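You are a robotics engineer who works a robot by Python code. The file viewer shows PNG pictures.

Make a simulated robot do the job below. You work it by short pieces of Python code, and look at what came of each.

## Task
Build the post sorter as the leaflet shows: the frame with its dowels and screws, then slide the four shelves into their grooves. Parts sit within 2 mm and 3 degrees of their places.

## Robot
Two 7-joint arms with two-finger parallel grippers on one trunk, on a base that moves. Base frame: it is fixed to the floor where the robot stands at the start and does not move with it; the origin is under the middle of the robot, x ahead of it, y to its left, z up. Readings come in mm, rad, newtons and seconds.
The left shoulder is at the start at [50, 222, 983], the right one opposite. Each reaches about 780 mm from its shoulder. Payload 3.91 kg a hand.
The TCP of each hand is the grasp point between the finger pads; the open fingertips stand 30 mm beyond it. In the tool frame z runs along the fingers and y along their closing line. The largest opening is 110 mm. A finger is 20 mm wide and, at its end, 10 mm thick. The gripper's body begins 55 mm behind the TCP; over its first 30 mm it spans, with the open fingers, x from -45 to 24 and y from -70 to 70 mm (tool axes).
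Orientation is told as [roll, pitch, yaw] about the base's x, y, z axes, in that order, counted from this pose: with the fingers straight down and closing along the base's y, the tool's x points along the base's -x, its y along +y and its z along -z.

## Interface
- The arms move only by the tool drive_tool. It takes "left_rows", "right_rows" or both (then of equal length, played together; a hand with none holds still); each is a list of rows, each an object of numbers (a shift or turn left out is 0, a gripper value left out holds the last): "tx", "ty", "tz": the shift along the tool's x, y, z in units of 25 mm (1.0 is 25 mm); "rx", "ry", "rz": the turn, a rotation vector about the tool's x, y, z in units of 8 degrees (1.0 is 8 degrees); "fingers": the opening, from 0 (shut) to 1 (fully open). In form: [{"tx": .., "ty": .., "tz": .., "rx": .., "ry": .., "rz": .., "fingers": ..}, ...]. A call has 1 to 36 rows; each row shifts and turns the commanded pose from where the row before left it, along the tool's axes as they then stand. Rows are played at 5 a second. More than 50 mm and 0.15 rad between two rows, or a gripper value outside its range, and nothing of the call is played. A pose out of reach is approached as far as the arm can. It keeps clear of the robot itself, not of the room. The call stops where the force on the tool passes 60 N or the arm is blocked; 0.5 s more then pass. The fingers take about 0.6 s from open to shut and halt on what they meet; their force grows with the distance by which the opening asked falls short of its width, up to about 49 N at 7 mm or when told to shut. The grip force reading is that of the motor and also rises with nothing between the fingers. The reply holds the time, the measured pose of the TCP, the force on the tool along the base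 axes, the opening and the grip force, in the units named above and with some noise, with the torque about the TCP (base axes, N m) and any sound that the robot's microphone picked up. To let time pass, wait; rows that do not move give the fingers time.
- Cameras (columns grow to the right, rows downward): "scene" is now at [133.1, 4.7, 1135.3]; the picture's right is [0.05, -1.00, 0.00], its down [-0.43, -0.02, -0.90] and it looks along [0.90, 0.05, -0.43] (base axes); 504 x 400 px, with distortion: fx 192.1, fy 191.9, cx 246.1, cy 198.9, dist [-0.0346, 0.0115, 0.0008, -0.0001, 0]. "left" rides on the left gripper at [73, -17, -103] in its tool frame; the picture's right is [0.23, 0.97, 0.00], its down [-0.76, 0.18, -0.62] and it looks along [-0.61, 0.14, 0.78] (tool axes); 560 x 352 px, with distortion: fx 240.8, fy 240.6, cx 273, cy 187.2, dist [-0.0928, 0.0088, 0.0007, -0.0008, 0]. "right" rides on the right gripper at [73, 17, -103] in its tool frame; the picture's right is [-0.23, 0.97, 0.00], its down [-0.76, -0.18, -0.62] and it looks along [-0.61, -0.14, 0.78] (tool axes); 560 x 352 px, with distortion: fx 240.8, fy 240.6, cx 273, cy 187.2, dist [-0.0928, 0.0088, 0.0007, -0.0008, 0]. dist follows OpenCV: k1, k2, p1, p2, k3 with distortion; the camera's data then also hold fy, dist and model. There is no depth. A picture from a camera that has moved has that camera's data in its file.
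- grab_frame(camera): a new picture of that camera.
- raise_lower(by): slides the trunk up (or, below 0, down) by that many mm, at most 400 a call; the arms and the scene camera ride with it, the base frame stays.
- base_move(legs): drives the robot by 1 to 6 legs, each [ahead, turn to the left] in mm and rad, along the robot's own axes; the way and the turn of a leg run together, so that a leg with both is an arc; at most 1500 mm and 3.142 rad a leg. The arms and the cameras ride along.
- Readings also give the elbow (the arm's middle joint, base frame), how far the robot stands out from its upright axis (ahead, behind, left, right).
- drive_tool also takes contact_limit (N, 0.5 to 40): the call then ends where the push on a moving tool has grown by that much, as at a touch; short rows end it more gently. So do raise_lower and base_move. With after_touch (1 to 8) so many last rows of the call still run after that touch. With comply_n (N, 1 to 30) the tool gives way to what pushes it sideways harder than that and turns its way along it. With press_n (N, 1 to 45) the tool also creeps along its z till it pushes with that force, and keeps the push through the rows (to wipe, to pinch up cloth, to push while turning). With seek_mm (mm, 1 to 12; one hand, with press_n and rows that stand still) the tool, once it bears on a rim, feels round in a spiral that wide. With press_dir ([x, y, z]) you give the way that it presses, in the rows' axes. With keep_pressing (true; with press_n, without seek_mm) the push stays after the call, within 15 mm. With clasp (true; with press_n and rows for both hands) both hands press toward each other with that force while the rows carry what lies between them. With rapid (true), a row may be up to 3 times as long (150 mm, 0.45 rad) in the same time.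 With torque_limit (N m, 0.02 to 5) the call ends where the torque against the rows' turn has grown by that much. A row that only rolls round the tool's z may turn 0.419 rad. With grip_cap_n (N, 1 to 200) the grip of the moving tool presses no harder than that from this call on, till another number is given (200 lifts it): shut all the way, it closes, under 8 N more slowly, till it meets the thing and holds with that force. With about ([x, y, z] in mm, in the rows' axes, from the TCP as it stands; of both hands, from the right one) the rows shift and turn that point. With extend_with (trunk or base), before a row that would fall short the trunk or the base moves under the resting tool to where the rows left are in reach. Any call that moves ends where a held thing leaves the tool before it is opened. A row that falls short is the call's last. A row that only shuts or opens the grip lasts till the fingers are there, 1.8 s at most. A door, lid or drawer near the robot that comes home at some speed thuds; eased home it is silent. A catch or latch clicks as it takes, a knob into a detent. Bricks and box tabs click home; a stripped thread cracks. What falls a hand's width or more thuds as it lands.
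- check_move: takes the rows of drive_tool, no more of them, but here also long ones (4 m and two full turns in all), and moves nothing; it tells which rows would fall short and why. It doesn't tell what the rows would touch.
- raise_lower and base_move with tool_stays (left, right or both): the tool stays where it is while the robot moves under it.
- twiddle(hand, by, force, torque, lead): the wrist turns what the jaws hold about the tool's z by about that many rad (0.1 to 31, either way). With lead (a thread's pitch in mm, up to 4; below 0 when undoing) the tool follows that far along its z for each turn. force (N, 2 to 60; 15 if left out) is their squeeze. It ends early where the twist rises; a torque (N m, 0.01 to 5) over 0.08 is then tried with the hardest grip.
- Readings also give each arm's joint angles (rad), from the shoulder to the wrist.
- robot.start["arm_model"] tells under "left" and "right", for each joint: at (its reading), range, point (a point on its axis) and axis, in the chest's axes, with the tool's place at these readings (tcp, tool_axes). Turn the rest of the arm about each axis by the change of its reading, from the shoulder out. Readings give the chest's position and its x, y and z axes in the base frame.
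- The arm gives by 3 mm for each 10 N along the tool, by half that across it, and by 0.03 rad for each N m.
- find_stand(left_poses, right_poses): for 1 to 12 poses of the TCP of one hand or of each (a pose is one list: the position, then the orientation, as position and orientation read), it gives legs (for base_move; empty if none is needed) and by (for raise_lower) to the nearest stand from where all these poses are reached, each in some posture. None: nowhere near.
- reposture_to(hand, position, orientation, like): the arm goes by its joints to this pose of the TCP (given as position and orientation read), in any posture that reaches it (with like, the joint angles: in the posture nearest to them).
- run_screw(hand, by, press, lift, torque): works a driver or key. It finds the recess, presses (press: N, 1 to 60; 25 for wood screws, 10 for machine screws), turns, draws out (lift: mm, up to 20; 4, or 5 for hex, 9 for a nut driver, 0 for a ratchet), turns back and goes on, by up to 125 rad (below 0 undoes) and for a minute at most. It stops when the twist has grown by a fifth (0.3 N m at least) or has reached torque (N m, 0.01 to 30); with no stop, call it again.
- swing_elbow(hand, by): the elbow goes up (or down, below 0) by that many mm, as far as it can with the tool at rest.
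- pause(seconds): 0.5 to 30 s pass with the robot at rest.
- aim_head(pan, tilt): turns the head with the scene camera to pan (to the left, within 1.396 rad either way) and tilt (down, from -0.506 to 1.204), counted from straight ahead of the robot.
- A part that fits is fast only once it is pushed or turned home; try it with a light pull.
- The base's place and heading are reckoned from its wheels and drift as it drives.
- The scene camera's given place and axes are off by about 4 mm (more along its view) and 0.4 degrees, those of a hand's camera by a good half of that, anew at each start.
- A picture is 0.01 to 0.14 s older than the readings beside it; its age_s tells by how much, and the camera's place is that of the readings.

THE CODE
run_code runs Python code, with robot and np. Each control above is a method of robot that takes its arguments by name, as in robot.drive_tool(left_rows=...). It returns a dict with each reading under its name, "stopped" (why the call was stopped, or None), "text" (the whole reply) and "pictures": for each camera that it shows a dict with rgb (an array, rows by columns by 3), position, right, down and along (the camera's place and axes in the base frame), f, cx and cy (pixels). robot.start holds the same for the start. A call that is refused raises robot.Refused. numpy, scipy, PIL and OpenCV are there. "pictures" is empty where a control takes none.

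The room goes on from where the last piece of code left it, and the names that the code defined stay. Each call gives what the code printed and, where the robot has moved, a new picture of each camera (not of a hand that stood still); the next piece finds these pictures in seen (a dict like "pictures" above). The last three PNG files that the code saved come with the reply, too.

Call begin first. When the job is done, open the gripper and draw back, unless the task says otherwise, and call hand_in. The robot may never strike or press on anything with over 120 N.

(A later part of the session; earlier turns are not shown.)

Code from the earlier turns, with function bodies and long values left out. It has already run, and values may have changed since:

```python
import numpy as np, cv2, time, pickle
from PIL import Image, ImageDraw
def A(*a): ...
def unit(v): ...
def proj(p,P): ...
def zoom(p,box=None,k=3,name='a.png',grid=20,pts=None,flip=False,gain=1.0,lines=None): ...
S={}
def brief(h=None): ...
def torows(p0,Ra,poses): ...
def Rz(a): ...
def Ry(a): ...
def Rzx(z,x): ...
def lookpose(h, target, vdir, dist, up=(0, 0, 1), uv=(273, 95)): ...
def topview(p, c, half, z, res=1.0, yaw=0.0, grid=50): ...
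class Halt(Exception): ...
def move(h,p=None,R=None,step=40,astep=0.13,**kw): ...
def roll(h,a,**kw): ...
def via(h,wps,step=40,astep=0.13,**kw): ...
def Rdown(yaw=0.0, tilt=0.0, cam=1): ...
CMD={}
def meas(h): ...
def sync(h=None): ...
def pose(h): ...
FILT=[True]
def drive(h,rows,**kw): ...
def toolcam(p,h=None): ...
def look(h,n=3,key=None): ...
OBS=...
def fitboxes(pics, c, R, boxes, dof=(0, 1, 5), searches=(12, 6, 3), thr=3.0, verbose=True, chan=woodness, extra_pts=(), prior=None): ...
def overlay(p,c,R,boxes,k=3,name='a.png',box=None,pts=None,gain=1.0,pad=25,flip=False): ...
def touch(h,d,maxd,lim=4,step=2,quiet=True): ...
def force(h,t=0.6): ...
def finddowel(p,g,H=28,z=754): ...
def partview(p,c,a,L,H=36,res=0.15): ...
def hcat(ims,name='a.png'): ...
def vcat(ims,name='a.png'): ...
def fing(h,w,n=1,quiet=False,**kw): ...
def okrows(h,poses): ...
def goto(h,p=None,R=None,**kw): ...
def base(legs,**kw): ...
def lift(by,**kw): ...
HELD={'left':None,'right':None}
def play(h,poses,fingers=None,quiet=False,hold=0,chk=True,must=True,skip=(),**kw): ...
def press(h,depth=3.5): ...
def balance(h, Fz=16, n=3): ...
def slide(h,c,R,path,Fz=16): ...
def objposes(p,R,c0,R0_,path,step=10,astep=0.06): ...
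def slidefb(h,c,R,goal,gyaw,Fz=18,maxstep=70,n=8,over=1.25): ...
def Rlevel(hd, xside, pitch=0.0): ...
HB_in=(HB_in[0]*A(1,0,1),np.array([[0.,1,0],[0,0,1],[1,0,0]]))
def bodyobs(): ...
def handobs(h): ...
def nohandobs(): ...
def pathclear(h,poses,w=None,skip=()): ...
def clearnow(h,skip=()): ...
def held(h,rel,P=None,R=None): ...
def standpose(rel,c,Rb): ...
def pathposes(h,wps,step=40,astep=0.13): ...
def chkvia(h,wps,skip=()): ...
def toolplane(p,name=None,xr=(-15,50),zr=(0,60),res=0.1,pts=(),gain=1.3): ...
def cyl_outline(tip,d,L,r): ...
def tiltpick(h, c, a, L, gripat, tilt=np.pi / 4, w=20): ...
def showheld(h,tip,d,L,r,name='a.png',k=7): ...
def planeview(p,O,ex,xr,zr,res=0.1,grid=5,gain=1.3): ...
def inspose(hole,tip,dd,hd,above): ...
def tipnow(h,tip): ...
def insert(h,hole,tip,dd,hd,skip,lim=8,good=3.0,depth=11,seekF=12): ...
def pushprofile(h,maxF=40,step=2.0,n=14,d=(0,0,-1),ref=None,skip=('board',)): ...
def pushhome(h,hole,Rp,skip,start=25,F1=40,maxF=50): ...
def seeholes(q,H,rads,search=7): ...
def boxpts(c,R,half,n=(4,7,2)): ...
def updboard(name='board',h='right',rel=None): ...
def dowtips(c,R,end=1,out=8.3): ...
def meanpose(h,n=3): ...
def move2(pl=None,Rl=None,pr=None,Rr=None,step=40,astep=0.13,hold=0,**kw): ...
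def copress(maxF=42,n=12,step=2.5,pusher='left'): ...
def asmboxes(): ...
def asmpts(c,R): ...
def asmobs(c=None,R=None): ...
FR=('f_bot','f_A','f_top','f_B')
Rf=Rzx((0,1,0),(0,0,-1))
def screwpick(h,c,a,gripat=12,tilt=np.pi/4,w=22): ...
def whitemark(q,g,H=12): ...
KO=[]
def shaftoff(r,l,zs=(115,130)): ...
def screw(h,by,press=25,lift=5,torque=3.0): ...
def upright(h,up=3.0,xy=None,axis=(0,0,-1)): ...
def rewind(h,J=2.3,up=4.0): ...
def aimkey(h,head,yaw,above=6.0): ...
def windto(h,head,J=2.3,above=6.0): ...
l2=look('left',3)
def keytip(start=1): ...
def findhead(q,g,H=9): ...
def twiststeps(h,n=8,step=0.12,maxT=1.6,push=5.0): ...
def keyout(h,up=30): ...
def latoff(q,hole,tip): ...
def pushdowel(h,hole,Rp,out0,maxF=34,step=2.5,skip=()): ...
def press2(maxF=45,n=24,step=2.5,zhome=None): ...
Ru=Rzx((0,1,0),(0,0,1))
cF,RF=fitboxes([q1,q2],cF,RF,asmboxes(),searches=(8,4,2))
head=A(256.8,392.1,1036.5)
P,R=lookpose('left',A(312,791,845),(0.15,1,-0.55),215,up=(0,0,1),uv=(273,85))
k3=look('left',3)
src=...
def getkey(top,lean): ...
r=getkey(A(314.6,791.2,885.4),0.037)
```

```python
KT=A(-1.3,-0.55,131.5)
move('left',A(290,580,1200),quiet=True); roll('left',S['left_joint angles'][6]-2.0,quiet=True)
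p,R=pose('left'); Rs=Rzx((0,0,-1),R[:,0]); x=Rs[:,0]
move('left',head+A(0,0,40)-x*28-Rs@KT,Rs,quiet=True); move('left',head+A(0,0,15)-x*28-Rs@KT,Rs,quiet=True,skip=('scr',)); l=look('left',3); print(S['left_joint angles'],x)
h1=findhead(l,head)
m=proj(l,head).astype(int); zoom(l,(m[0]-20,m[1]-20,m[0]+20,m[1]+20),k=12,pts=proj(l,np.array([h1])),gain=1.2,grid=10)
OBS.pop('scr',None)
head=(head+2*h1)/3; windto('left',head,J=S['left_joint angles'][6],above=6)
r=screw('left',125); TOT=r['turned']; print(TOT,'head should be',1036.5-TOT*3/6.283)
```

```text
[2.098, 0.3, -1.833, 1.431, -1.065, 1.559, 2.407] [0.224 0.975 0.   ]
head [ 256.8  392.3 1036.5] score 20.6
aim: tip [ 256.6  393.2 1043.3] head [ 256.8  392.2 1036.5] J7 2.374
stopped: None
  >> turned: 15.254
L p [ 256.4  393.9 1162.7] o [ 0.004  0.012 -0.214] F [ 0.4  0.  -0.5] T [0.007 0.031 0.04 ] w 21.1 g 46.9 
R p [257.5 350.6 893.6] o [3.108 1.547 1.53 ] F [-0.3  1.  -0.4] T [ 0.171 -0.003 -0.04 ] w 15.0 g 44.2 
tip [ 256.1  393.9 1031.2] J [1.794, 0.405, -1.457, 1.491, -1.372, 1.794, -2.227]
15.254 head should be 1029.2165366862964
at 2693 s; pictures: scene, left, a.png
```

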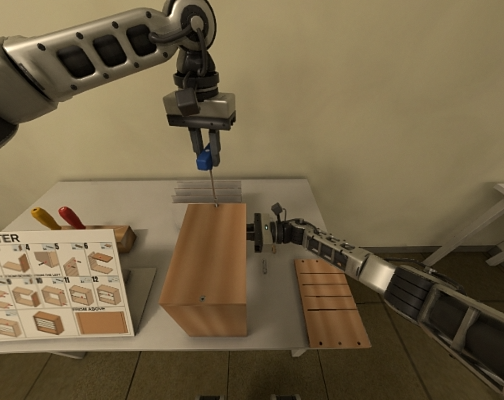

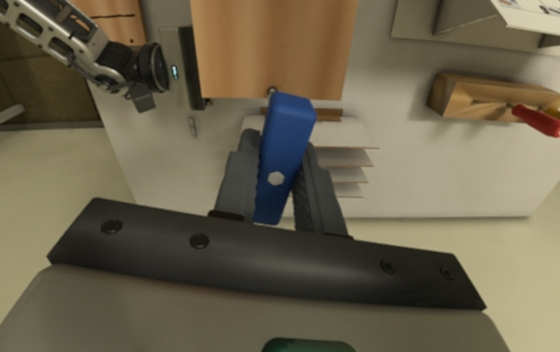

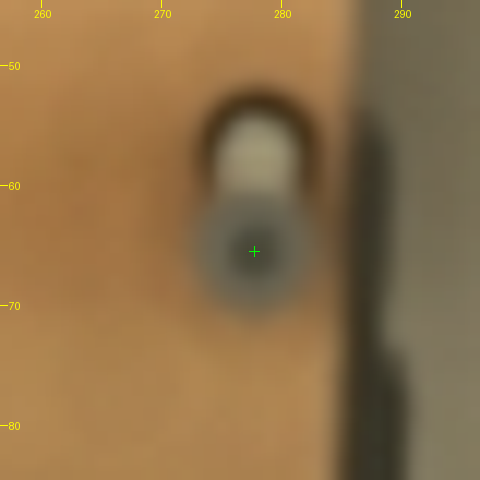

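```python
src='''
def screwruns(h,z0,n=2,J=2.4,torque=2.2):
    global TOT,HXY
    for i in range(n):
        P,Rm=meanpose(h,2); CMD[h]=[P,Rm,2]; t=P+Rm@KT
        if LASTOK[0]: HXY=0.5*HXY+0.5*t[:2]
        hz=z0-TOT*3/6.283
        windto(h,A(HXY[0],HXY[1],max(hz,1004.8)),J=J,above=5.5)
        r=screw(h,125,torque=torque); TOT+=r['turned']; print('total',round(TOT,1),'head should be',round(z0-TOT*3/6.283,1))
        LASTOK[0]=not r['stopped']
        if r['stopped'] or r['turned']<3: return r
    return r
'''
open('lib24.py','a').write(src); exec(src)
HXY=A(256.6,393.9); LASTOK=[True]
r=screwruns('left',1036.5,2)
```

```text
aim: tip [ 256.5  392.7 1034.4] head [ 256.4  393.8 1029.2] J7 2.29
stopped: None
  >> turned: 13.09
L p [ 256.8  394.2 1156.8] o [ 0.001  0.012 -0.38 ] F [-0.7  0.6 -0.4] T [ 0.002 -0.02   0.01 ] w 21.1 g 46.6 
R p [257.6 350.7 893.7] o [3.132 1.542 1.553] F [0.3 0.5 0.4] T [ 0.584 -0.011 -0.3  ] w 15.0 g 43.9 
tip [ 256.4  393.9 1025.3] J [1.77, 0.403, -1.445, 1.494, -1.391, 1.796, -2.395]
total 28.3 head should be 1023.0
aim: tip [ 257.1  394.4 1027.9] head [ 256.5  393.9 1023. ] J7 2.323
stopped: None
  >> turned: 12.898
L p [ 257.2  395.4 1149.4] o [ 0.004  0.017 -0.342] F [ 0.  -0.1  0.1] T [ 0.028  0.023 -0.01 ] w 21.1 g 47.3 
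R p [257.2 349.7 894.8] o [3.104 1.545 1.523] F [ 0.1  2.4 -1. ] T [ 0.392  0.1   -0.13 ] w 15.0 g 44.2 
tip [ 256.3  395.7 1017.9] J [1.742, 0.4, -1.422, 1.494, -1.415, 1.81, -2.353]
total 41.2 head should be 1016.8
at 2816 s; pictures: scene, left
```

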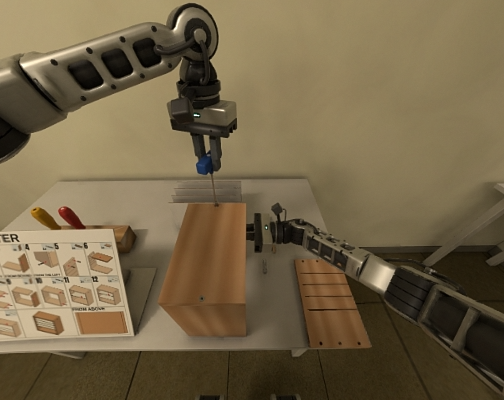

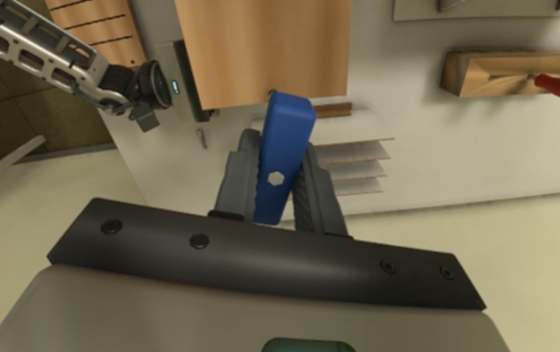

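```python
r=screwruns('left',1036.5,2)
```

```text
aim: tip [ 256.9  393.9 1021.9] head [ 256.6  394.8 1016.8] J7 2.347
stopped: None
  >> turned: 13.806
L p [ 258.   394.9 1142.4] o [ 0.002  0.018 -0.13 ] F [-0.2 -0.7 -0.5] T [-0.032  0.017 -0.02 ] w 21.1 g 47.3 
R p [258.7 351.2 894.2] o [3.117 1.542 1.534] F [-0.3  3.1 -0.2] T [ 0.785 -0.011 -0.52 ] w 15.0 g 44.4 
tip [ 256.9  394.8 1010.9] J [1.71, 0.405, -1.415, 1.504, -1.44, 1.799, -2.14]
total 55.0 head should be 1010.2
aim: tip [ 257.3  395.8 1016.7] head [ 256.8  394.8 1010.2] J7 2.36
stopped: None
  >> turned: 10.001
L p [ 257.3  395.8 1138.5] o [-0.008  0.023 -0.406] F [ 0.3  0.4 -0.6] T [-0.022  0.018 -0.04 ] w 21.1 g 47.1 
R p [257.3 350.4 894.2] o [3.12  1.541 1.537] F [ 0.7  0.8 -1.9] T [ 0.306 -0.24  -0.15 ] w 15.0 g 44.8 
tip [ 255.1  395.  1007. ] J [1.682, 0.412, -1.407, 1.517, -1.456, 1.796, -2.416]
total 65.0 head should be 1005.4
at 2959 s; pictures: scene, left
```

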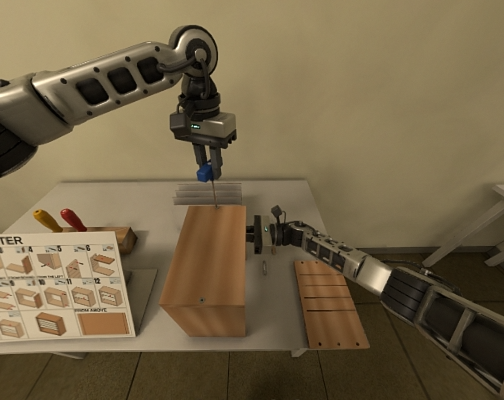

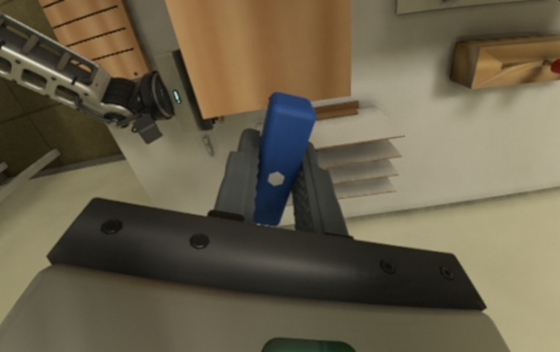

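```python
src='''
def barends(q):
    im=q['rgb'].astype(float); b=(im[...,2]-im[...,0])/(im.sum(2)+60); b=cv2.GaussianBlur(b.astype(np.float32),(0,0),0.6)
    pr=b[80:108,284:300].mean(1); lo,hi=pr[:4].mean(),pr[-5:].mean(); near=80+np.sum(np.clip((hi-pr)/(hi-lo),0,1))
    mk=whitemark(toolcam(q),A(0,0,1.2)); return round(float(near),2),mk[:2].round(2)
'''
open('lib24.py','a').write(src); exec(src)
l0=l
p,R=pose('left'); move('left',p+A(0,0,18),step=8,quiet=True,skip=FR)
p,R=pose('left'); Rs=Rzx((0,0,-1),R[:,0]); x=Rs[:,0]
move('left',A(HXY[0],HXY[1],1025)-x*30-Rs@KT,Rs,quiet=True,skip=FR); la=look('left',4)
h1=findhead(la,A(HXY[0],HXY[1],1005.3))
print('calib 1',barends(KO[0][1]),'KT x 0.2 | shifted',barends(l2),'KT x 1.8 | calib 2',barends(l0),'KT x -1.3 | now',barends(la))
m=proj(la,h1).astype(int); a=zoom(la,(m[0]-15,m[1]-15,m[0]+15,m[1]+15),k=16,gain=1.2,grid=10,name=None)
hcat([zoom(l0,(245,80,325,230),k=4,name=None),zoom(la,(245,80,325,230),k=4,name=None),a])
```

```text
head [ 258.4  394.7 1005.3] score 31.2
calib 1 (93.95, array([-9.82, 10.3 ])) KT x 0.2 | shifted (93.22, array([0.38, 0.18])) KT x 1.8 | calib 2 (95.58, array([-2.94, -3.89])) KT x -1.3 | now (96.26, array([-2.33,  1.41]))
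at 2962 s; pictures: scene, left, a.png
```

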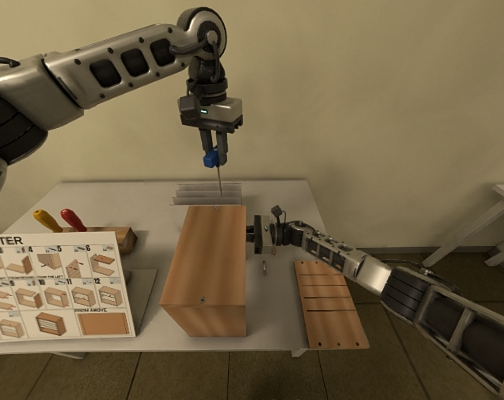

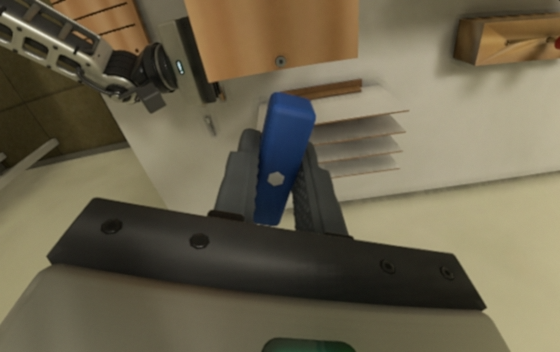

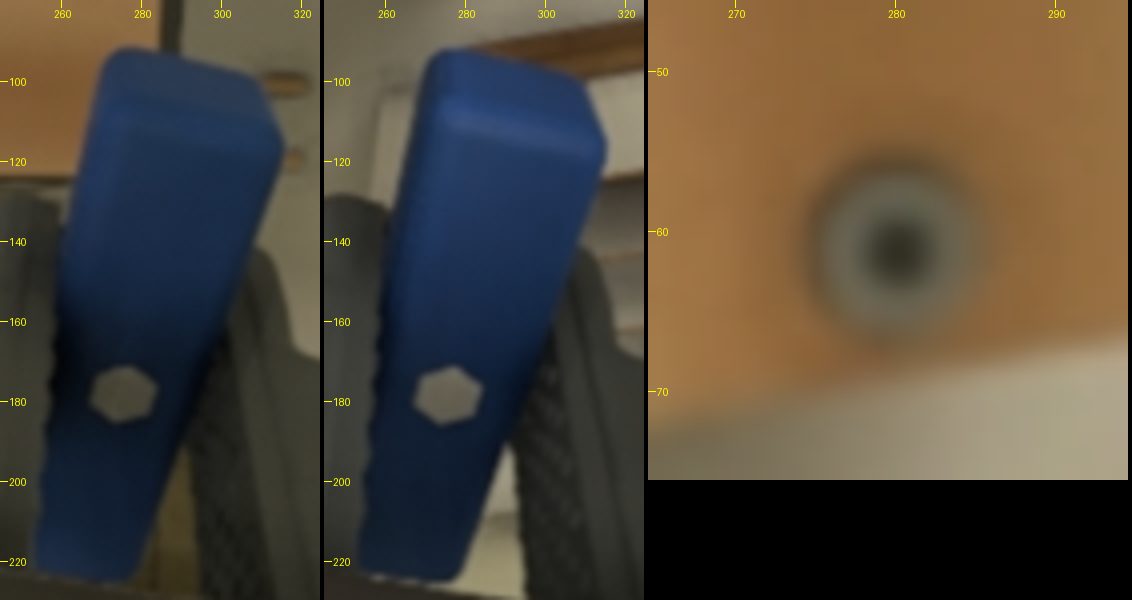

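```python
KT=A(-2.7,-0.4,131.5)
windto('left',A(257.6,394.6,1005.3),J=1.8,above=5.5)
r=screw('left',0.3,torque=2.0); TOT+=r['turned']
if not r['stopped'] and tipnow('left',KT)[2]<1003:
    twiststeps('left',24,step=0.13,maxT=1.62,push=6)
```

```text
aim: tip [ 257.7  395.2 1010. ] head [ 257.6  394.6 1005.3] J7 1.831
stopped: None
  >> turned: 0.244
L p [ 258.4  392.2 1133.2] o [-0.01   0.02  -2.692] F [ 0.2 -0.3 -0.3] T [-0.025 -0.053  0.02 ] w 21.1 g 46.8 
R p [257.4 350.1 894.2] o [3.126 1.542 1.539] F [ 1.3  0.2 -2.2] T [-0.13   0.087 -0.13 ] w 15.0 g 44.6 
tip [ 257.6  393.7 1001.7] J [1.883, 0.408, -1.684, 1.536, -1.306, 1.604, 1.571]
0 twist -1.14 F [-0.9  0.5 12.1] J7 1.506 w 21.1 | other T [ 0.84  -0.055 -0.6  ]
1 twist -1.11 F [-0.6 -0.5  9. ] J7 1.368 w 21.1 | other T [-0.469  0.264 -1.12 ]
2 twist -1.13 F [ 0.4 -0.5  9.8] J7 1.244 w 21.1 | other T [-0.299  0.171 -1.33 ]
3 twist -1.06 F [-0.3 -0.1 10.8] J7 1.119 w 21.1 | other T [ 0.597 -0.14  -0.53 ]
4 twist -1.14 F [-0.6  0.5 10.5] J7 0.991 w 21.1 | other T [ 0.209  0.122 -0.75 ]
5 twist -1.17 F [-0.1 -0.1 11.3] J7 0.859 w 21.1 | other T [ 0.46   0.027 -0.58 ]
6 twist -1.05 F [0.5 0.7 8.8] J7 0.744 w 21.3 | other T [-0.632  0.287 -1.2  ]
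7 twist -1.15 F [-0.   0.2 10. ] J7 0.602 w 21.3 | other T [ 0.427  0.053 -0.64 ]
8 twist -1.11 F [0.3 0.6 8.4] J7 0.471 w 21.3 | other T [ 0.845 -0.105 -0.6  ]
9 twist -1.10 F [ 0.9 -0.2  9.2] J7 0.351 w 21.3 | other T [ 0.781 -0.071 -0.6  ]
10 twist -1.14 F [ 0.9 -0.4  7.9] J7 0.22 w 21.3 | other T [-0.585  0.312 -1.2  ]
11 twist -1.13 F [ 0.6 -1.9  8.7] J7 0.087 w 21.3 | other T [ 0.558 -0.054 -1.08 ]
12 twist -1.18 F [ 0.4 -1.2 10. ] J7 -0.04 w 21.3 | other T [ 0.381  0.009 -0.63 ]
13 twist -1.18 F [ 1.2 -0.7 10.1] J7 -0.164 w 21.3 | other T [-0.547  0.236 -1.37 ]
14 twist -1.11 F [ 0.4 -0.5  9.6] J7 -0.298 w 21.3 | other T [-0.582  0.192 -1.15 ]
15 twist -1.09 F [ 1.6 -0.2  9.2] J7 -0.429 w 21.3 | other T [ 0.846 -0.115 -0.81 ]
16 twist -1.15 F [ 1.8 -1.4  8.7] J7 -0.548 w 21.3 | other T [ 0.824 -0.097 -0.76 ]
17 twist -1.12 F [ 1.8 -1.1  8.9] J7 -0.681 w 21.3 | other T [ 0.716 -0.118 -0.89 ]
18 twist -1.18 F [ 1.8 -0.4  7.7] J7 -0.808 w 21.3 | other T [-0.667  0.234 -1.4  ]
19 twist -1.15 F [ 1.8 -0.8  8. ] J7 -0.939 w 21.3 | other T [-0.566  0.224 -1.31 ]
20 twist -1.13 F [ 1.7 -2.1  6.1] J7 -1.066 w 21.3 | other T [ 0.334 -0.026 -1.19 ]
21 twist -1.17 F [ 1.  -1.6  7. ] J7 -1.196 w 21.3 | other T [ 0.34   0.015 -1.2  ]
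22 twist -1.17 F [ 1.9 -0.9  6.7] J7 -1.328 w 21.3 | other T [ 0.046  0.045 -1.03 ]
23 twist -1.11 F [ 0.6 -0.   7.9] J7 -1.463 w 21.3 | other T [ 0.795 -0.11  -0.83 ]
at 3004 s; pictures: scene, left
```

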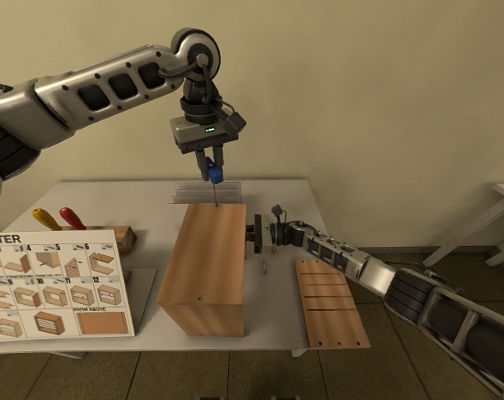

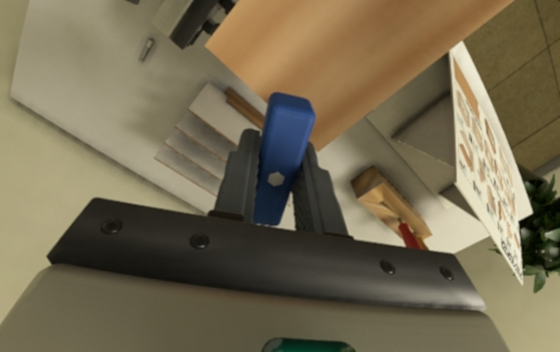

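```python
twiststeps('left',10,step=0.13,maxT=1.62,push=2); print(tipnow('left',KT))
```

```text
0 twist -1.13 F [ 0.8 -0.8 10.8] J7 -1.587 w 21.3 | other T [ 0.281  0.008 -0.89 ]
1 twist -1.13 F [ 0.7 -1.5 10.1] J7 -1.712 w 21.3 | other T [ 0.277  0.048 -0.84 ]
2 twist -1.12 F [ 1.7 -1.5 11.2] J7 -1.847 w 21.3 | other T [ 0.157  0.036 -0.98 ]
3 twist -1.33 F [ 0.5 -1.7 10.6] J7 -1.979 w 21.3 | other T [ 0.378  0.139 -1.15 ]
4 twist -1.34 F [ 0.5 -1.2 11.5] J7 -2.101 w 21.3 | other T [ 0.286  0.049 -0.8  ]
5 twist -1.52 F [ 0.7 -1.3 10.1] J7 -2.227 w 21.3 | other T [ 0.296  0.05  -0.98 ]
6 twist -1.83 F [-0.3 -1.5 10.6] J7 -2.353 w 22.0 | other T [ 0.214  0.072 -1.24 ]
[259.668 394.158 999.874]
at 3010 s; pictures: scene, left
```

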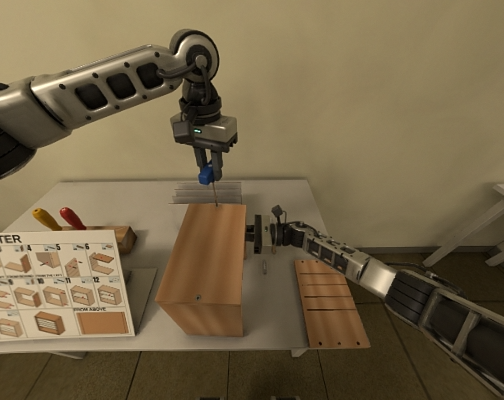

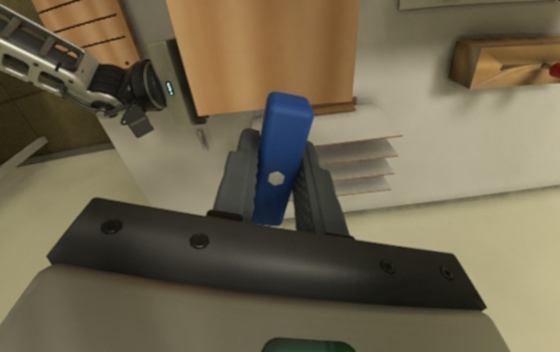

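```python
keyout('left')
move('left',A(290,580,1190),quiet=True); goto('left',A(303,600,1100),Rdown(0,0,-1),quiet=True); move('left',A(303,600,962),quiet=True); print(S['left_joint angles'])
x=keytip(); KT=A(x[0]*1.05,x[1]*1.05,131.5)
roll('left',S['left_joint angles'][6]-0.6,quiet=True); goto('left',A(303,620,1040),Rdown(0,0,1),quiet=True)
move('left',A(282,785,1040),quiet=True)
KH=A(309.5,790.6,815)
move('left',KH+A(-30,0,28)-Rdown(0,0,1)@KT,quiet=True,skip=('block',)); l=look('left',4)
topview(l,KH,20,815,0.06,grid=5).save('b.png')
```

```text
twist -0.04
L p [ 254.3  391.7 1138.3] o [ 0.023 -0.005 -0.328] F [ 0.6 -0.2 -0.7] T [ 0.01   0.001 -0.01 ] w 21.6 g 48.4 
L p [ 254.4  392.9 1168.1] o [ 0.025 -0.005 -0.328] F [-1.3 -0.1 -1.7] T [0.01  0.001 0.01 ] w 21.6 g 48.2 
[1.442, 0.838, -1.609, 1.429, -1.635, 1.422, -2.538]
[[ 1.75 -0.39  0.92]
 [-1.8   0.92  0.39]
 [ 0.17  0.39 -0.92]
 [ 3.83 -0.92 -0.4 ]] [-2.902 -0.38   0.99 ] [0.003]
at 3039 s; pictures: scene, left, a.png, b.png
```

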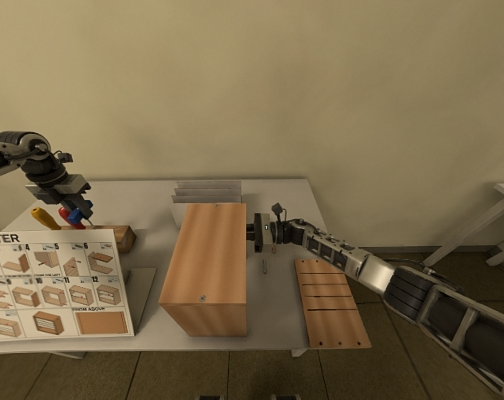

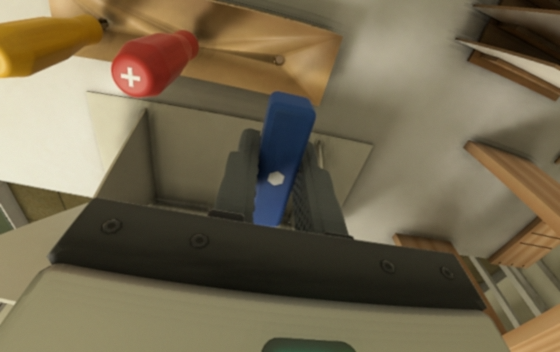

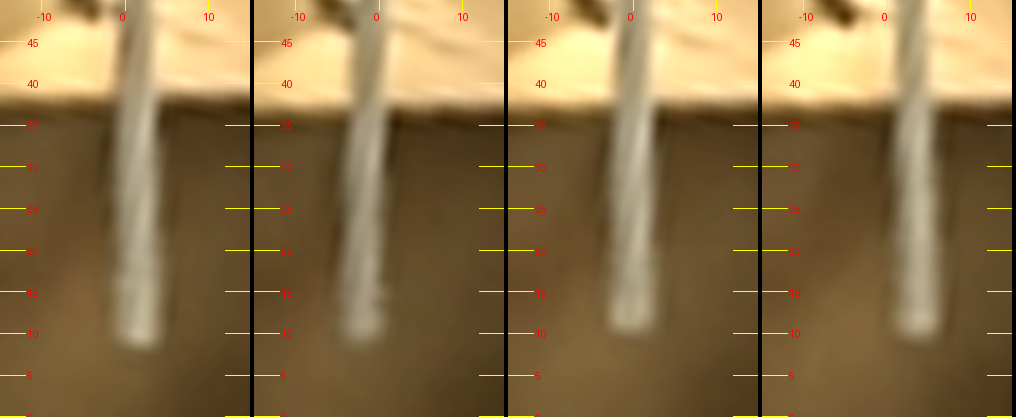

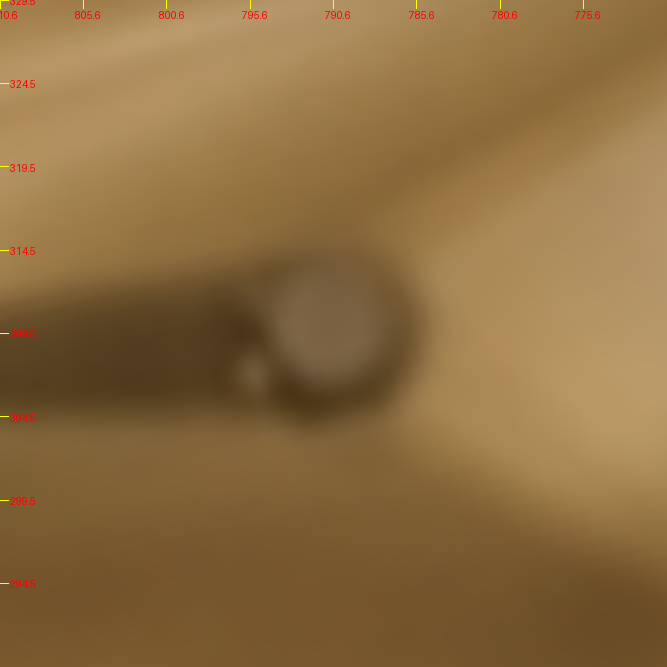

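```python
src='''
def putkey(KH):
    Rk=Rdown(0,0,1); Rk=Rzx(unit(Rk@A(-KT[0]/120,-KT[1]/120,1)),(1,0,0))
    move('left',KH+A(0,0,6)-Rk@KT,Rk,quiet=True,skip=('block',),step=10)
    for off in((0,0),(1.5,0),(-1.5,0),(0,1.5),(0,-1.5)):
        for j in range(2):
            P,Rm=meanpose('left',2); e=(KH+A(off[0],off[1],0)-(P+Rm@KT))*A(1,1,0)
            if np.linalg.norm(e)<0.9: break
            p,R=pose('left'); move('left',p+e*0.8,quiet=True,skip=('block',))
        touch('left',(0,0,-1),72,4,step=3); t=tipnow('left',KT); print(t.round(1))
        if t[2]<760: break
        if t[2]<808: raise Halt('key stuck')
        p,R=pose('left'); move('left',p+A(0,0,4),quiet=True,skip=('block',))
    else: raise Halt('no hole')
    fing('left',38,3,quiet=True); HELD['left']=None
    p,R=pose('left'); move('left',p+A(0,0,70),step=10,quiet=True)
    OBS['T']=(A(309,790.5,850),np.eye(3),A(46,16,36))
'''
open('lib24.py','a').write(src); exec(src)
putkey(A(309.5,790.7,815))
via('left',[(A(290,740,1100),Rdown(0,0,1)),(A(230,640,1250),Rdown(0,0.4,1))],quiet=True); brief()
```

```text
touch [310.1 790.8 941.7] F [-1.3 -0.4 -1.5] T [0.   0.   0.03]
[310.1 791.2 810.2]
touch [312.2 792.  885.2] F [ 0.2 -0.5 -0.1] T [ 0.031 -0.007  0.04 ]
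[312.4 792.4 753.7]
  tight: hand ('red', 11.4, 0) arm ('leaf', 59.3, 0)
L p [ 231.8  644.2 1250. ] o [ 0.001  0.4   -3.138] F [ 0.5 -0.6 -0.1] T [0.037 0.034 0.   ] w 38.1 g 0.0 
R p [257.7 348.6 894.5] o [-3.139  1.514  1.564] F [ 0.3 -0.1 -1.3] T [ 0.516  0.063 -0.08 ] w 15.0 g 43.7
at 3058 s; pictures: scene, left
```

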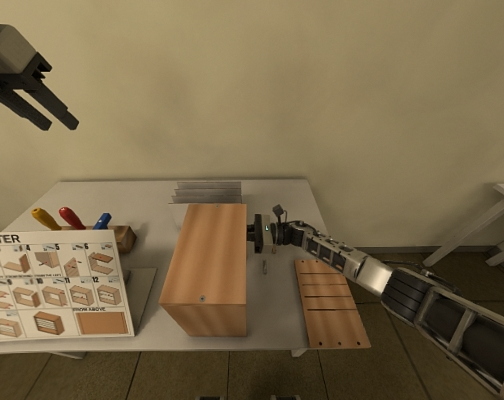

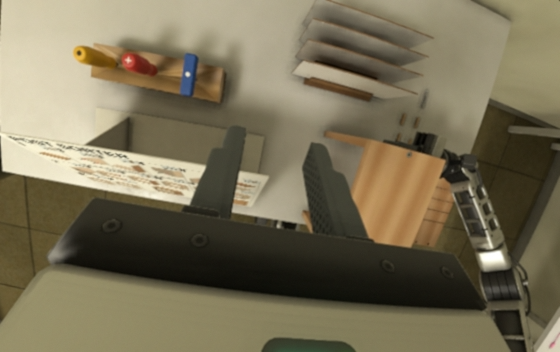

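```python
fing('right',45,4); sync('right')
p,R=pose('right'); move('right',p+A(0,-90,0),Ru,step=15,quiet=True,skip=('f_top',))
move('right',A(250,200,1010),Ru,quiet=True)
base([[-98,0]]); lift(-130); brief()
move('left',A(150,560,1130),Rdown(-0.6,0.2,1),quiet=True); ql=look('left',3); qr=look('right',3)
cF,RF=fitboxes([ql,qr],cF,RF,asmboxes(),dof=(0,1,2,3,4,5),searches=(10,5,2)); print(RF.round(3))
hcat([overlay(ql,cF,RF,asmboxes(),k=2,name=None,box=(150,0,560,260))])
```

```text
R p [258.9 349.3 895. ] o [-3.134  1.523  1.568] F [0.1 0.4 0.2] T [-0.033  0.027 -0.02 ] w 45.0 g 0.1 
base [-304.882  317.698   -0.01 ] chest [-303.2  318.5 1221.6]
chest [-303.8  319.9 1091.7]
L p [ 134.2  643.6 1121.4] o [ 0.003  0.398 -3.141] F [ 0.  -1.   0.4] T [0.02  0.002 0.01 ] w 38.1 g 0.0 
R p [149.7 203.1 881.7] o [ 0.147  1.566 -1.428] F [0.1 0.3 0.3] T [-0.003  0.03   0.02 ] w 45.0 g 0.0 
fit [ 33.1 395.4 869.5] rot [1.569 0.    1.56 ] n 105 med 0.17 sd [0.06 0.12 0.22 0.11 0.08 0.1 ]
[[ 0.011 -0.002  1.   ]
 [ 1.     0.    -0.011]
 [-0.     1.     0.002]]
at 3070 s; pictures: scene, right, left, a.png
```

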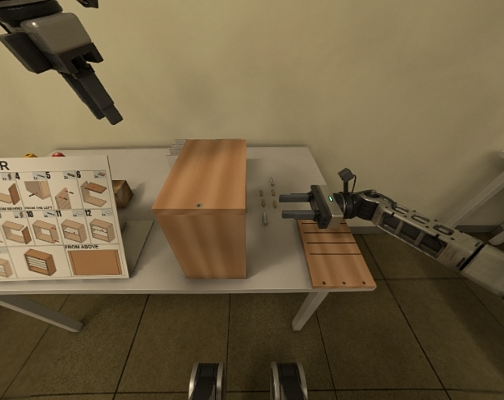

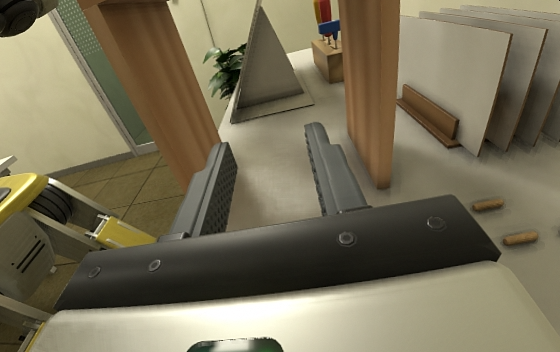

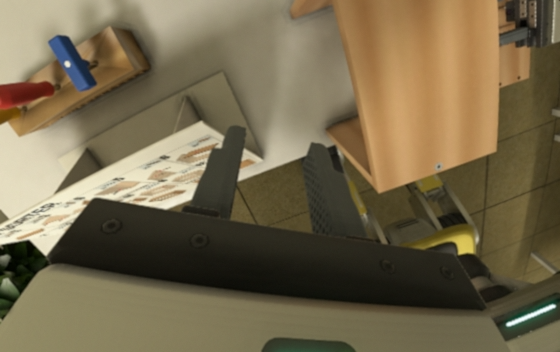

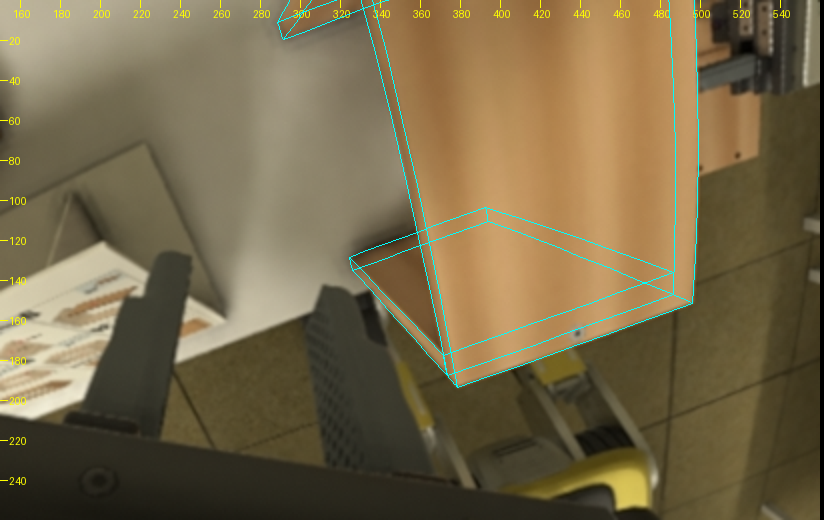

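```python
cF=A(33.1,395.4,870); RF=Rz(-0.011)@np.stack([A(0,1,0),A(0,0,1),A(1,0,0)],1); asmobs(cF,RF)
move('left',A(130,650,1180),Rdown(0,0.4,1),quiet=True)
HV_in=(A(0,-225,42),A(HB_in[1])); pG,RG=standpose(HV_in,cF,RF); print(pG)
move('right',pG+A(0,-100,0),RG,quiet=True); r=move('right',pG,RG,step=8,skip=('f_top',),contact_limit=5,fingers=36); print(S['right_joint angles'])
fing('right',0,3,grip_cap_n=12,quiet=True); fing('right',0,4,grip_cap_n=200)
asmobs(); HELD['right']=asmpts(*HV_in)
p,R=pose('right'); move('right',p+A(0,0,55),Ry(0.04)@R,step=4,skip=('table',),hold=2); print(force('right'))
Ru3=Ry(0.04)@Ru
move('right',A(210,175,970),Ru3,step=12); print(S['right_joint angles'])
p,R=pose('right'); P=[(p+A(-85,0,0)*(i+1)/48,R@Rz((np.pi-0.14)*(i+1)/48)) for i in range(48)]
print(pathclear('right',P),okrows('right',P[1::2]))
```

```text
[257.624 350.928 870.   ]
R p [256.9 350.9 868.9] o [1.615 1.57  0.027] F [-0.4  0.6 -0.4] T [0.008 0.021 0.02 ] w 36.0 g 0.1 
[0.984, 0.206, -1.077, 0.75, -0.539, 1.108, -1.794]
R p [256.8 351.  869.2] o [1.789 1.57  0.205] F [0.  0.  0.9] T [-0.021  0.008 -0.05 ] w 14.7 g 43.9 
R p [257.4 351.4 922.8] o [-1.499  1.534 -3.08 ] F [  0.3  -0.7 -11.3] T [-0.46  -1.303 -0.02 ] w 17.1 g 49.6 
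(array([ -0.3,   0.7, -12.1]), array([-0.474, -1.265,  0.01 ]))
R p [209.  174.8 969.2] o [-1.555  1.531 -3.129] F [ -0.    1.1 -11.6] T [-0.52  -1.309 -0.05 ] w 17.1 g 49.0 
[0.997, 0.799, -1.035, 1.292, -0.396, 1.187, -1.545]
(('held:shelves', 40.0, 45), ('B', 168.6, 0)) (True, 'every row is in reach')
at 3089 s; pictures: scene, right, left
```

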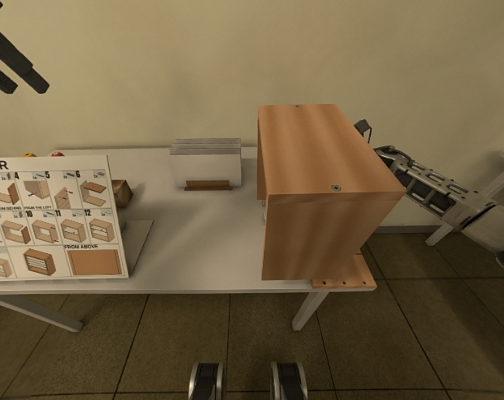

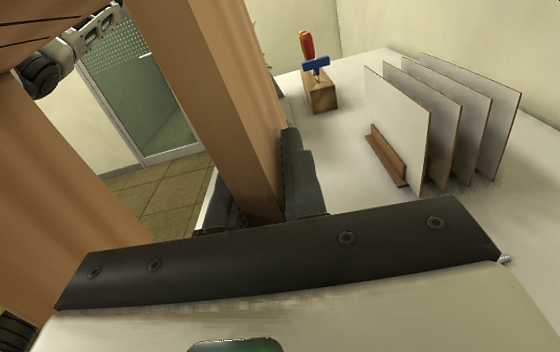

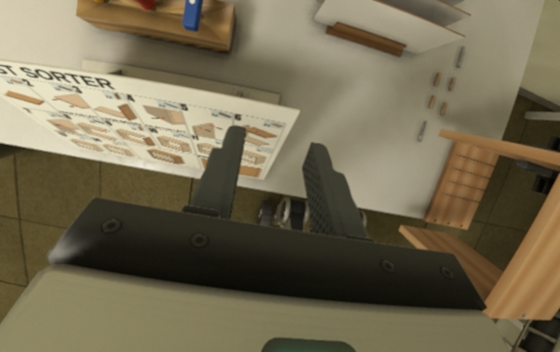

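```python
play('right',P); print(force('right'),S['right_joint angles'])
p,Rg=pose('right')
W=[(A(60,250,965),Rg),(A(28,358,935),Rg)]
chkvia('right',W); via('right',W,step=12); print(S['right_joint angles'])
move('left',A(150,570,1150),Rdown(-0.6,0.2,1),quiet=True)
ql=look('left',3); qs=look('scene',3); c,Rb=held('right',HV_in,*meanpose('right',2)); P_,_=meas('right')
Q=Ry(0.11); c1,R1=fitboxes([ql,qs],P_+Q@(c-P_),Q@Rb,asmboxes(),dof=(0,1,2,3,4,5),searches=(12,6,3,2)); print(R1.round(3))
print(asmpts(c1,R1)[:,2].min(),(c1+R1@A(0,135,232.5)).round(1))
hcat([overlay(ql,c1,R1,asmboxes(),k=2,name=None),overlay(qs,c1,R1,asmboxes(),k=3,name=None)])
```

```text
R p [126.3 175.7 968.6] o [-1.603 -1.467 -3.11 ] F [ -1.1  -0.2 -11.1] T [-0.428  1.243 -0.03 ] w 17.9 g 48.9 
(array([  0.4,  -0.5, -10.2]), array([-0.473,  1.289,  0.   ])) [1.339, 1.11, -1.67, 1.717, 0.051, 0.969, 1.115]
6 (('held:shelves', 37.0, 0), ('B', 132.1, 5)) every row is in reach
R p [ 27.  358.  934.1] o [-1.575 -1.472 -3.135] F [ -0.6  -0.2 -10.3] T [-0.482  1.278  0.02 ] w 17.9 g 48.9 
[1.101, 0.794, -1.613, 2.08, 0.091, 0.293, 0.883]
fit [252.1 398.9 920.9] rot [-1.515 -0.014  1.574] n 145 med 0.18 sd [0.16 0.17 0.24 0.09 0.14 0.1 ]
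[[-0.003 -0.055 -0.998]
 [ 1.     0.013 -0.004]
 [ 0.014 -0.998  0.055]]
784.6611764910002 [ 12.5 399.8 799. ]
at 3109 s; pictures: scene, right, left, a.png
```

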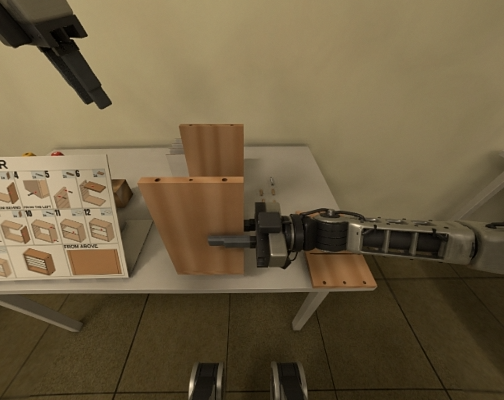

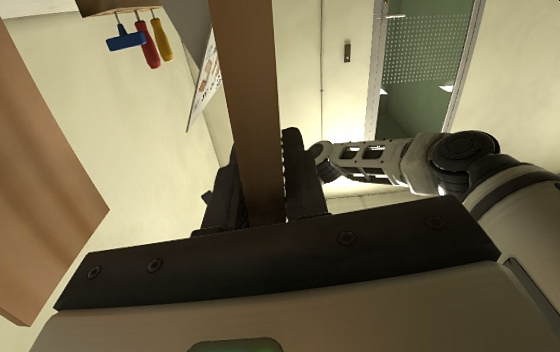

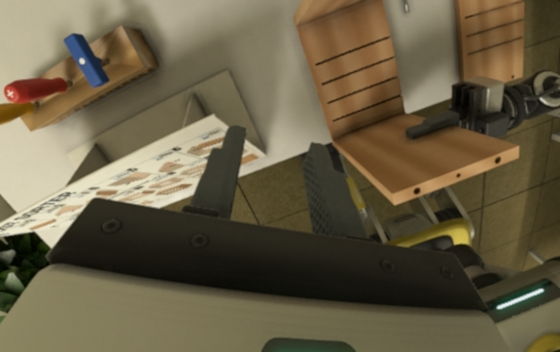

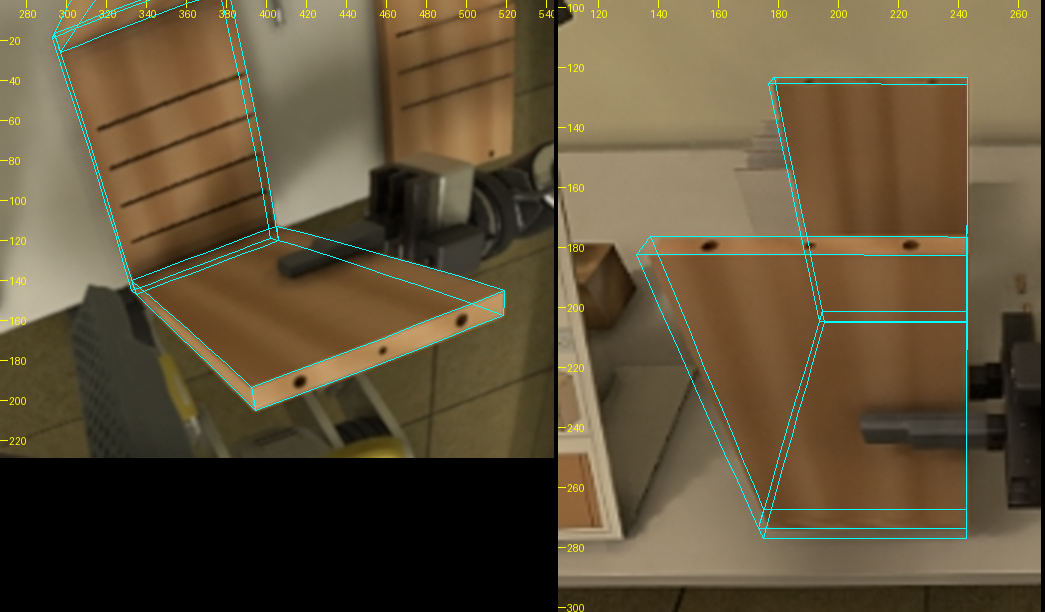

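```python
FILT[0]=False
p,R=pose('right'); move('right',p+A(6,0,-31),step=5,quiet=True,skip=('table',))
for i in range(18):
    p,R=pose('right'); drive('right',torows(p,R,[(p+A(0,0,-2),R)])+[{},{}]); F=S['right_ft_force']; print(S['right_position'],F,S['right_torque'],S['right_grip_width'])
    if F[2]>-2.5 or S['stopped']: break
p,R=pose('right'); move('right',p,Rf,astep=0.015,quiet=True,skip=('table',),hold=1); print(force('right'),S['right_grip_width'])
fing('right',45,4); FILT[0]=True; HELD['right']=None; sync('right')
p,R=pose('right'); move('right',p+A(0,-95,10),Rf,step=12,quiet=True)
ql=look('left',3); cF=A(258,400,885); RF=np.stack([A(0,1,0),A(0,0,-1),A(-1,0,0)],1)
cF,RF=fitboxes([ql],cF,RF,asmboxes(),searches=(8,4,2)); asmobs(cF,RF)
```

```text
[ 33.9 357.3 901.7] [ -1.1  -0.1 -11.1] [-0.468  1.239  0.02 ] 17.9
[ 33.3 357.6 898.5] [  0.1  -0.1 -11.7] [-0.508  1.235 -0.03 ] 17.9
[ 32.9 357.  896.8] [ -0.4   0.5 -11.3] [-0.487  1.227  0.   ] 17.9
[ 35.2 358.  894.2] [ -0.8  -1.  -10.7] [-0.517  0.932  0.05 ] 17.9
[ 34.2 358.2 893.4] [-0.5  0.4 -9.9] [-0.514  0.903  0.07 ] 17.8
[ 33.9 358.1 889.1] [ 0.4  0.1 -9.9] [-0.521  0.872  0.08 ] 17.4
[ 34.7 358.8 888.7] [-1.2 -0.3 -9.5] [-0.499  0.854  0.03 ] 17.3
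[ 34.7 359.2 887.1] [-1.   1.  -9.6] [-0.434  0.81  -0.01 ] 17.0
[ 33.6 356.9 884.1] [-0.1 -0.1 -8.2] [-0.21   0.783 -0.01 ] 16.9
[ 33.1 356.8 884.1] [ 1.8  0.9 -3.8] [ 0.537  0.849 -0.31 ] 17.1
[ 33.4 357.8 884.8] [0.6 0.3 2.5] [-0.194  1.016 -0.07 ] 17.1
(array([1.5, 1.6, 2. ]), array([-0.042,  0.609, -0.01 ])) 15.0
R p [ 33.3 359.2 884.5] o [-1.895 -1.57  -2.818] F [-0.3  0.5  0.1] T [0.039 0.014 0.   ] w 45.1 g 0.0 
fit [259.7 400.8 885. ] rot [-1.571  0.     1.574] n 76 med 0.21 sd [0.15 0.32 0.17]
at 3127 s; pictures: scene, right
```

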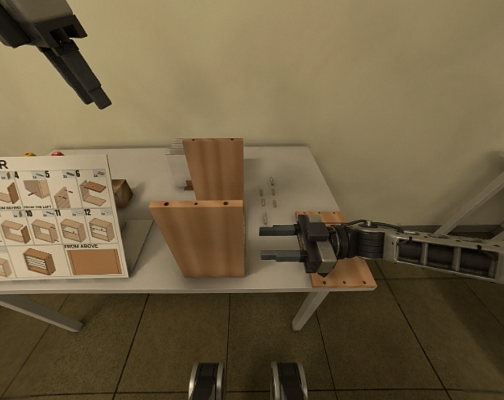

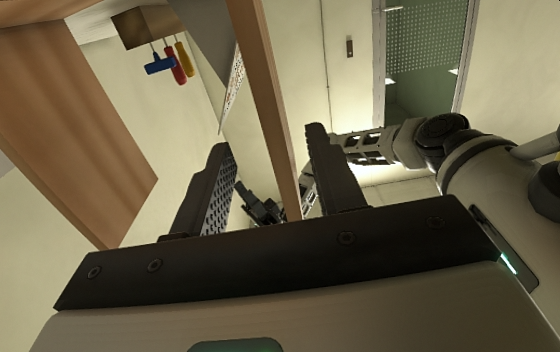

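```python
move('right',A(100,180,960),Rf,quiet=True)
lift(55)
HE=np.array([cF+RF@A(x,-120,z) for z in(0,225) for x in(48,-48)]); print(HE.round(1))
Rl=Rdown(-np.pi/2,0,1); obs=[]; Xs=[[] for _ in range(4)]
for tp in(A(245,500,1085),A(245,405,1085),A(50,405,1085),A(50,500,1085)):
    goto('left',tp,Rl,quiet=True,fingers=100); q=look('left',3); obs.append(q)
    X=seeholes(q,HE,(4,4,4,4),search=5)
    for k in range(4):
        if X[k] is not None and np.linalg.norm((X[k]-q['position'])[:2])<110: Xs[k].append(X[k])
print(S['left_joint angles'])
c1,R1=fitboxes(obs,cF,RF,asmboxes(),searches=(5,3,2)); H2=np.array([c1+R1@A(x,-120,z) for z in(0,225) for x in(48,-48)]); print(H2.round(1)); print([np.mean(x,0).round(1) if x else None for x in Xs])
vcat([zoom(q,(100,0,460,130),k=2,pts=proj(q,H2),name=None) for q in obs])
```

```text
chest [-304.1  320.3 1144.8]
[[ 259.6  448.8 1005. ]
 [ 259.9  352.8 1005. ]
 [  34.6  448.2 1005. ]
 [  34.9  352.2 1005. ]]
[[260.1, 447.9], None, [35.6, 447.3], None]
[[259.8, 447.0], [259.7, 351.4], [35.2, 447.0], [35.2, 351.3]]
[[257.9, 447.3], None, [34.2, 446.9], [34.1, 351.4]]
[None, None, [34.0, 448.0], None]
[1.868, 0.876, -1.438, 2.066, -1.229, 1.794, -0.326]
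fit [259.4 399.6 885. ] rot [-1.571  0.     1.573] n 231 med 0.28 sd [0.1  0.11 0.06]
[[ 259.3  447.6 1005. ]
 [ 259.5  351.6 1005. ]
 [  34.3  447.2 1005. ]
 [  34.5  351.2 1005. ]]
[array([ 260.1,  447.9, 1005. ]), array([ 259.7,  351.4, 1005. ]), array([  34.,  448., 1005.]), array([  34.1,  351.4, 1005. ])]
at 3138 s; pictures: scene, right, left, a.png
```

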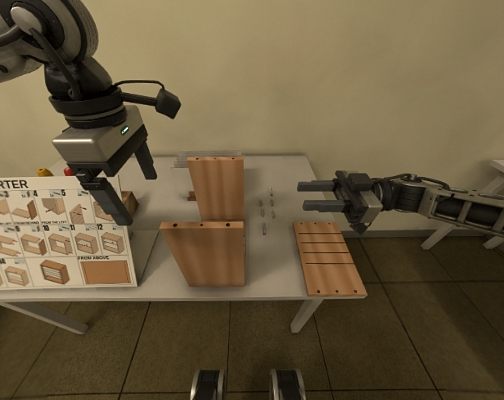

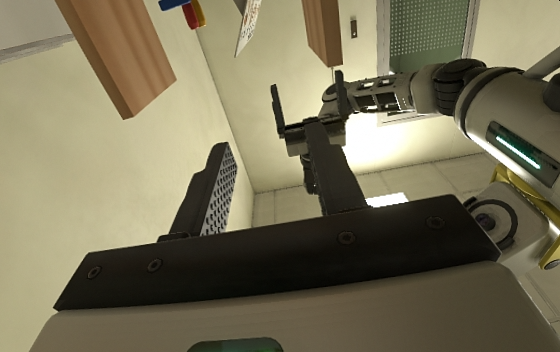

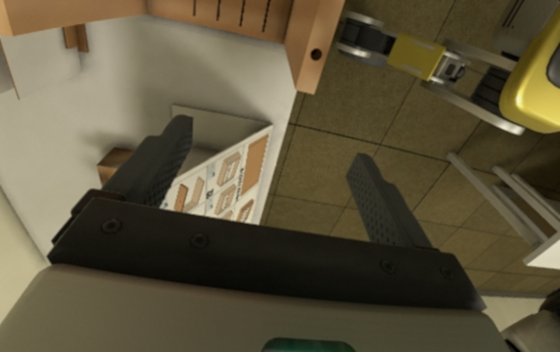

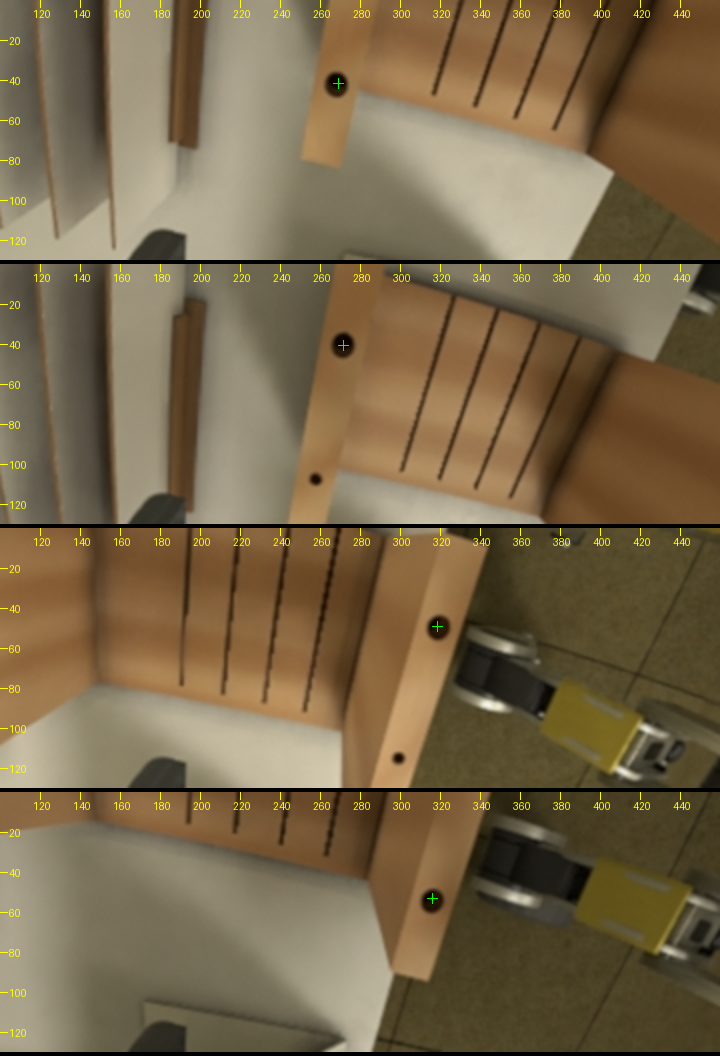

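```python
cF,RF=c1,R1; asmobs(cF,RF)
HE=A([259.6,447.6,1005],[259.6,351.5,1005],[34.3,447.4,1005],[34.3,351.3,1005])
move('left',A(140,610,1150),Rdown(-0.8,0.2,1),quiet=True,fingers=0)
goto('right',A(170,170,930),Rdown(0,0.3,1),quiet=True,fingers=70); print(S['right_joint angles'])
move('right',A(275,225,850),Rdown(0.1,0.55,1),quiet=True); q=look('right',3); print(S['right_joint angles'])
DW=[finddowel(q,g,H=22) for g in((285,219),(345,218),(292,258),(345,262))]
hcat([partview(q,*d,30,H=24,res=0.2) for d in DW])
```

```text
[1.95, 0.609, -2.161, 1.887, -1.688, 1.033, 1.288]
[1.67, 0.339, -2.182, 1.449, -2.023, 0.766, 1.335]
dowel [285.7 221.6 754. ] hd 0.001 size [ 7.8 29.2]
dowel [347.2 220.1 754. ] hd -0.006 size [ 8.3 30.2]
dowel [293.1 259.9 754. ] hd 0.01 size [ 8.3 29.2]
dowel [345.5 264.1 754. ] hd 0.006 size [ 8.5 30.1]
at 3146 s; pictures: scene, right, left, a.png
```

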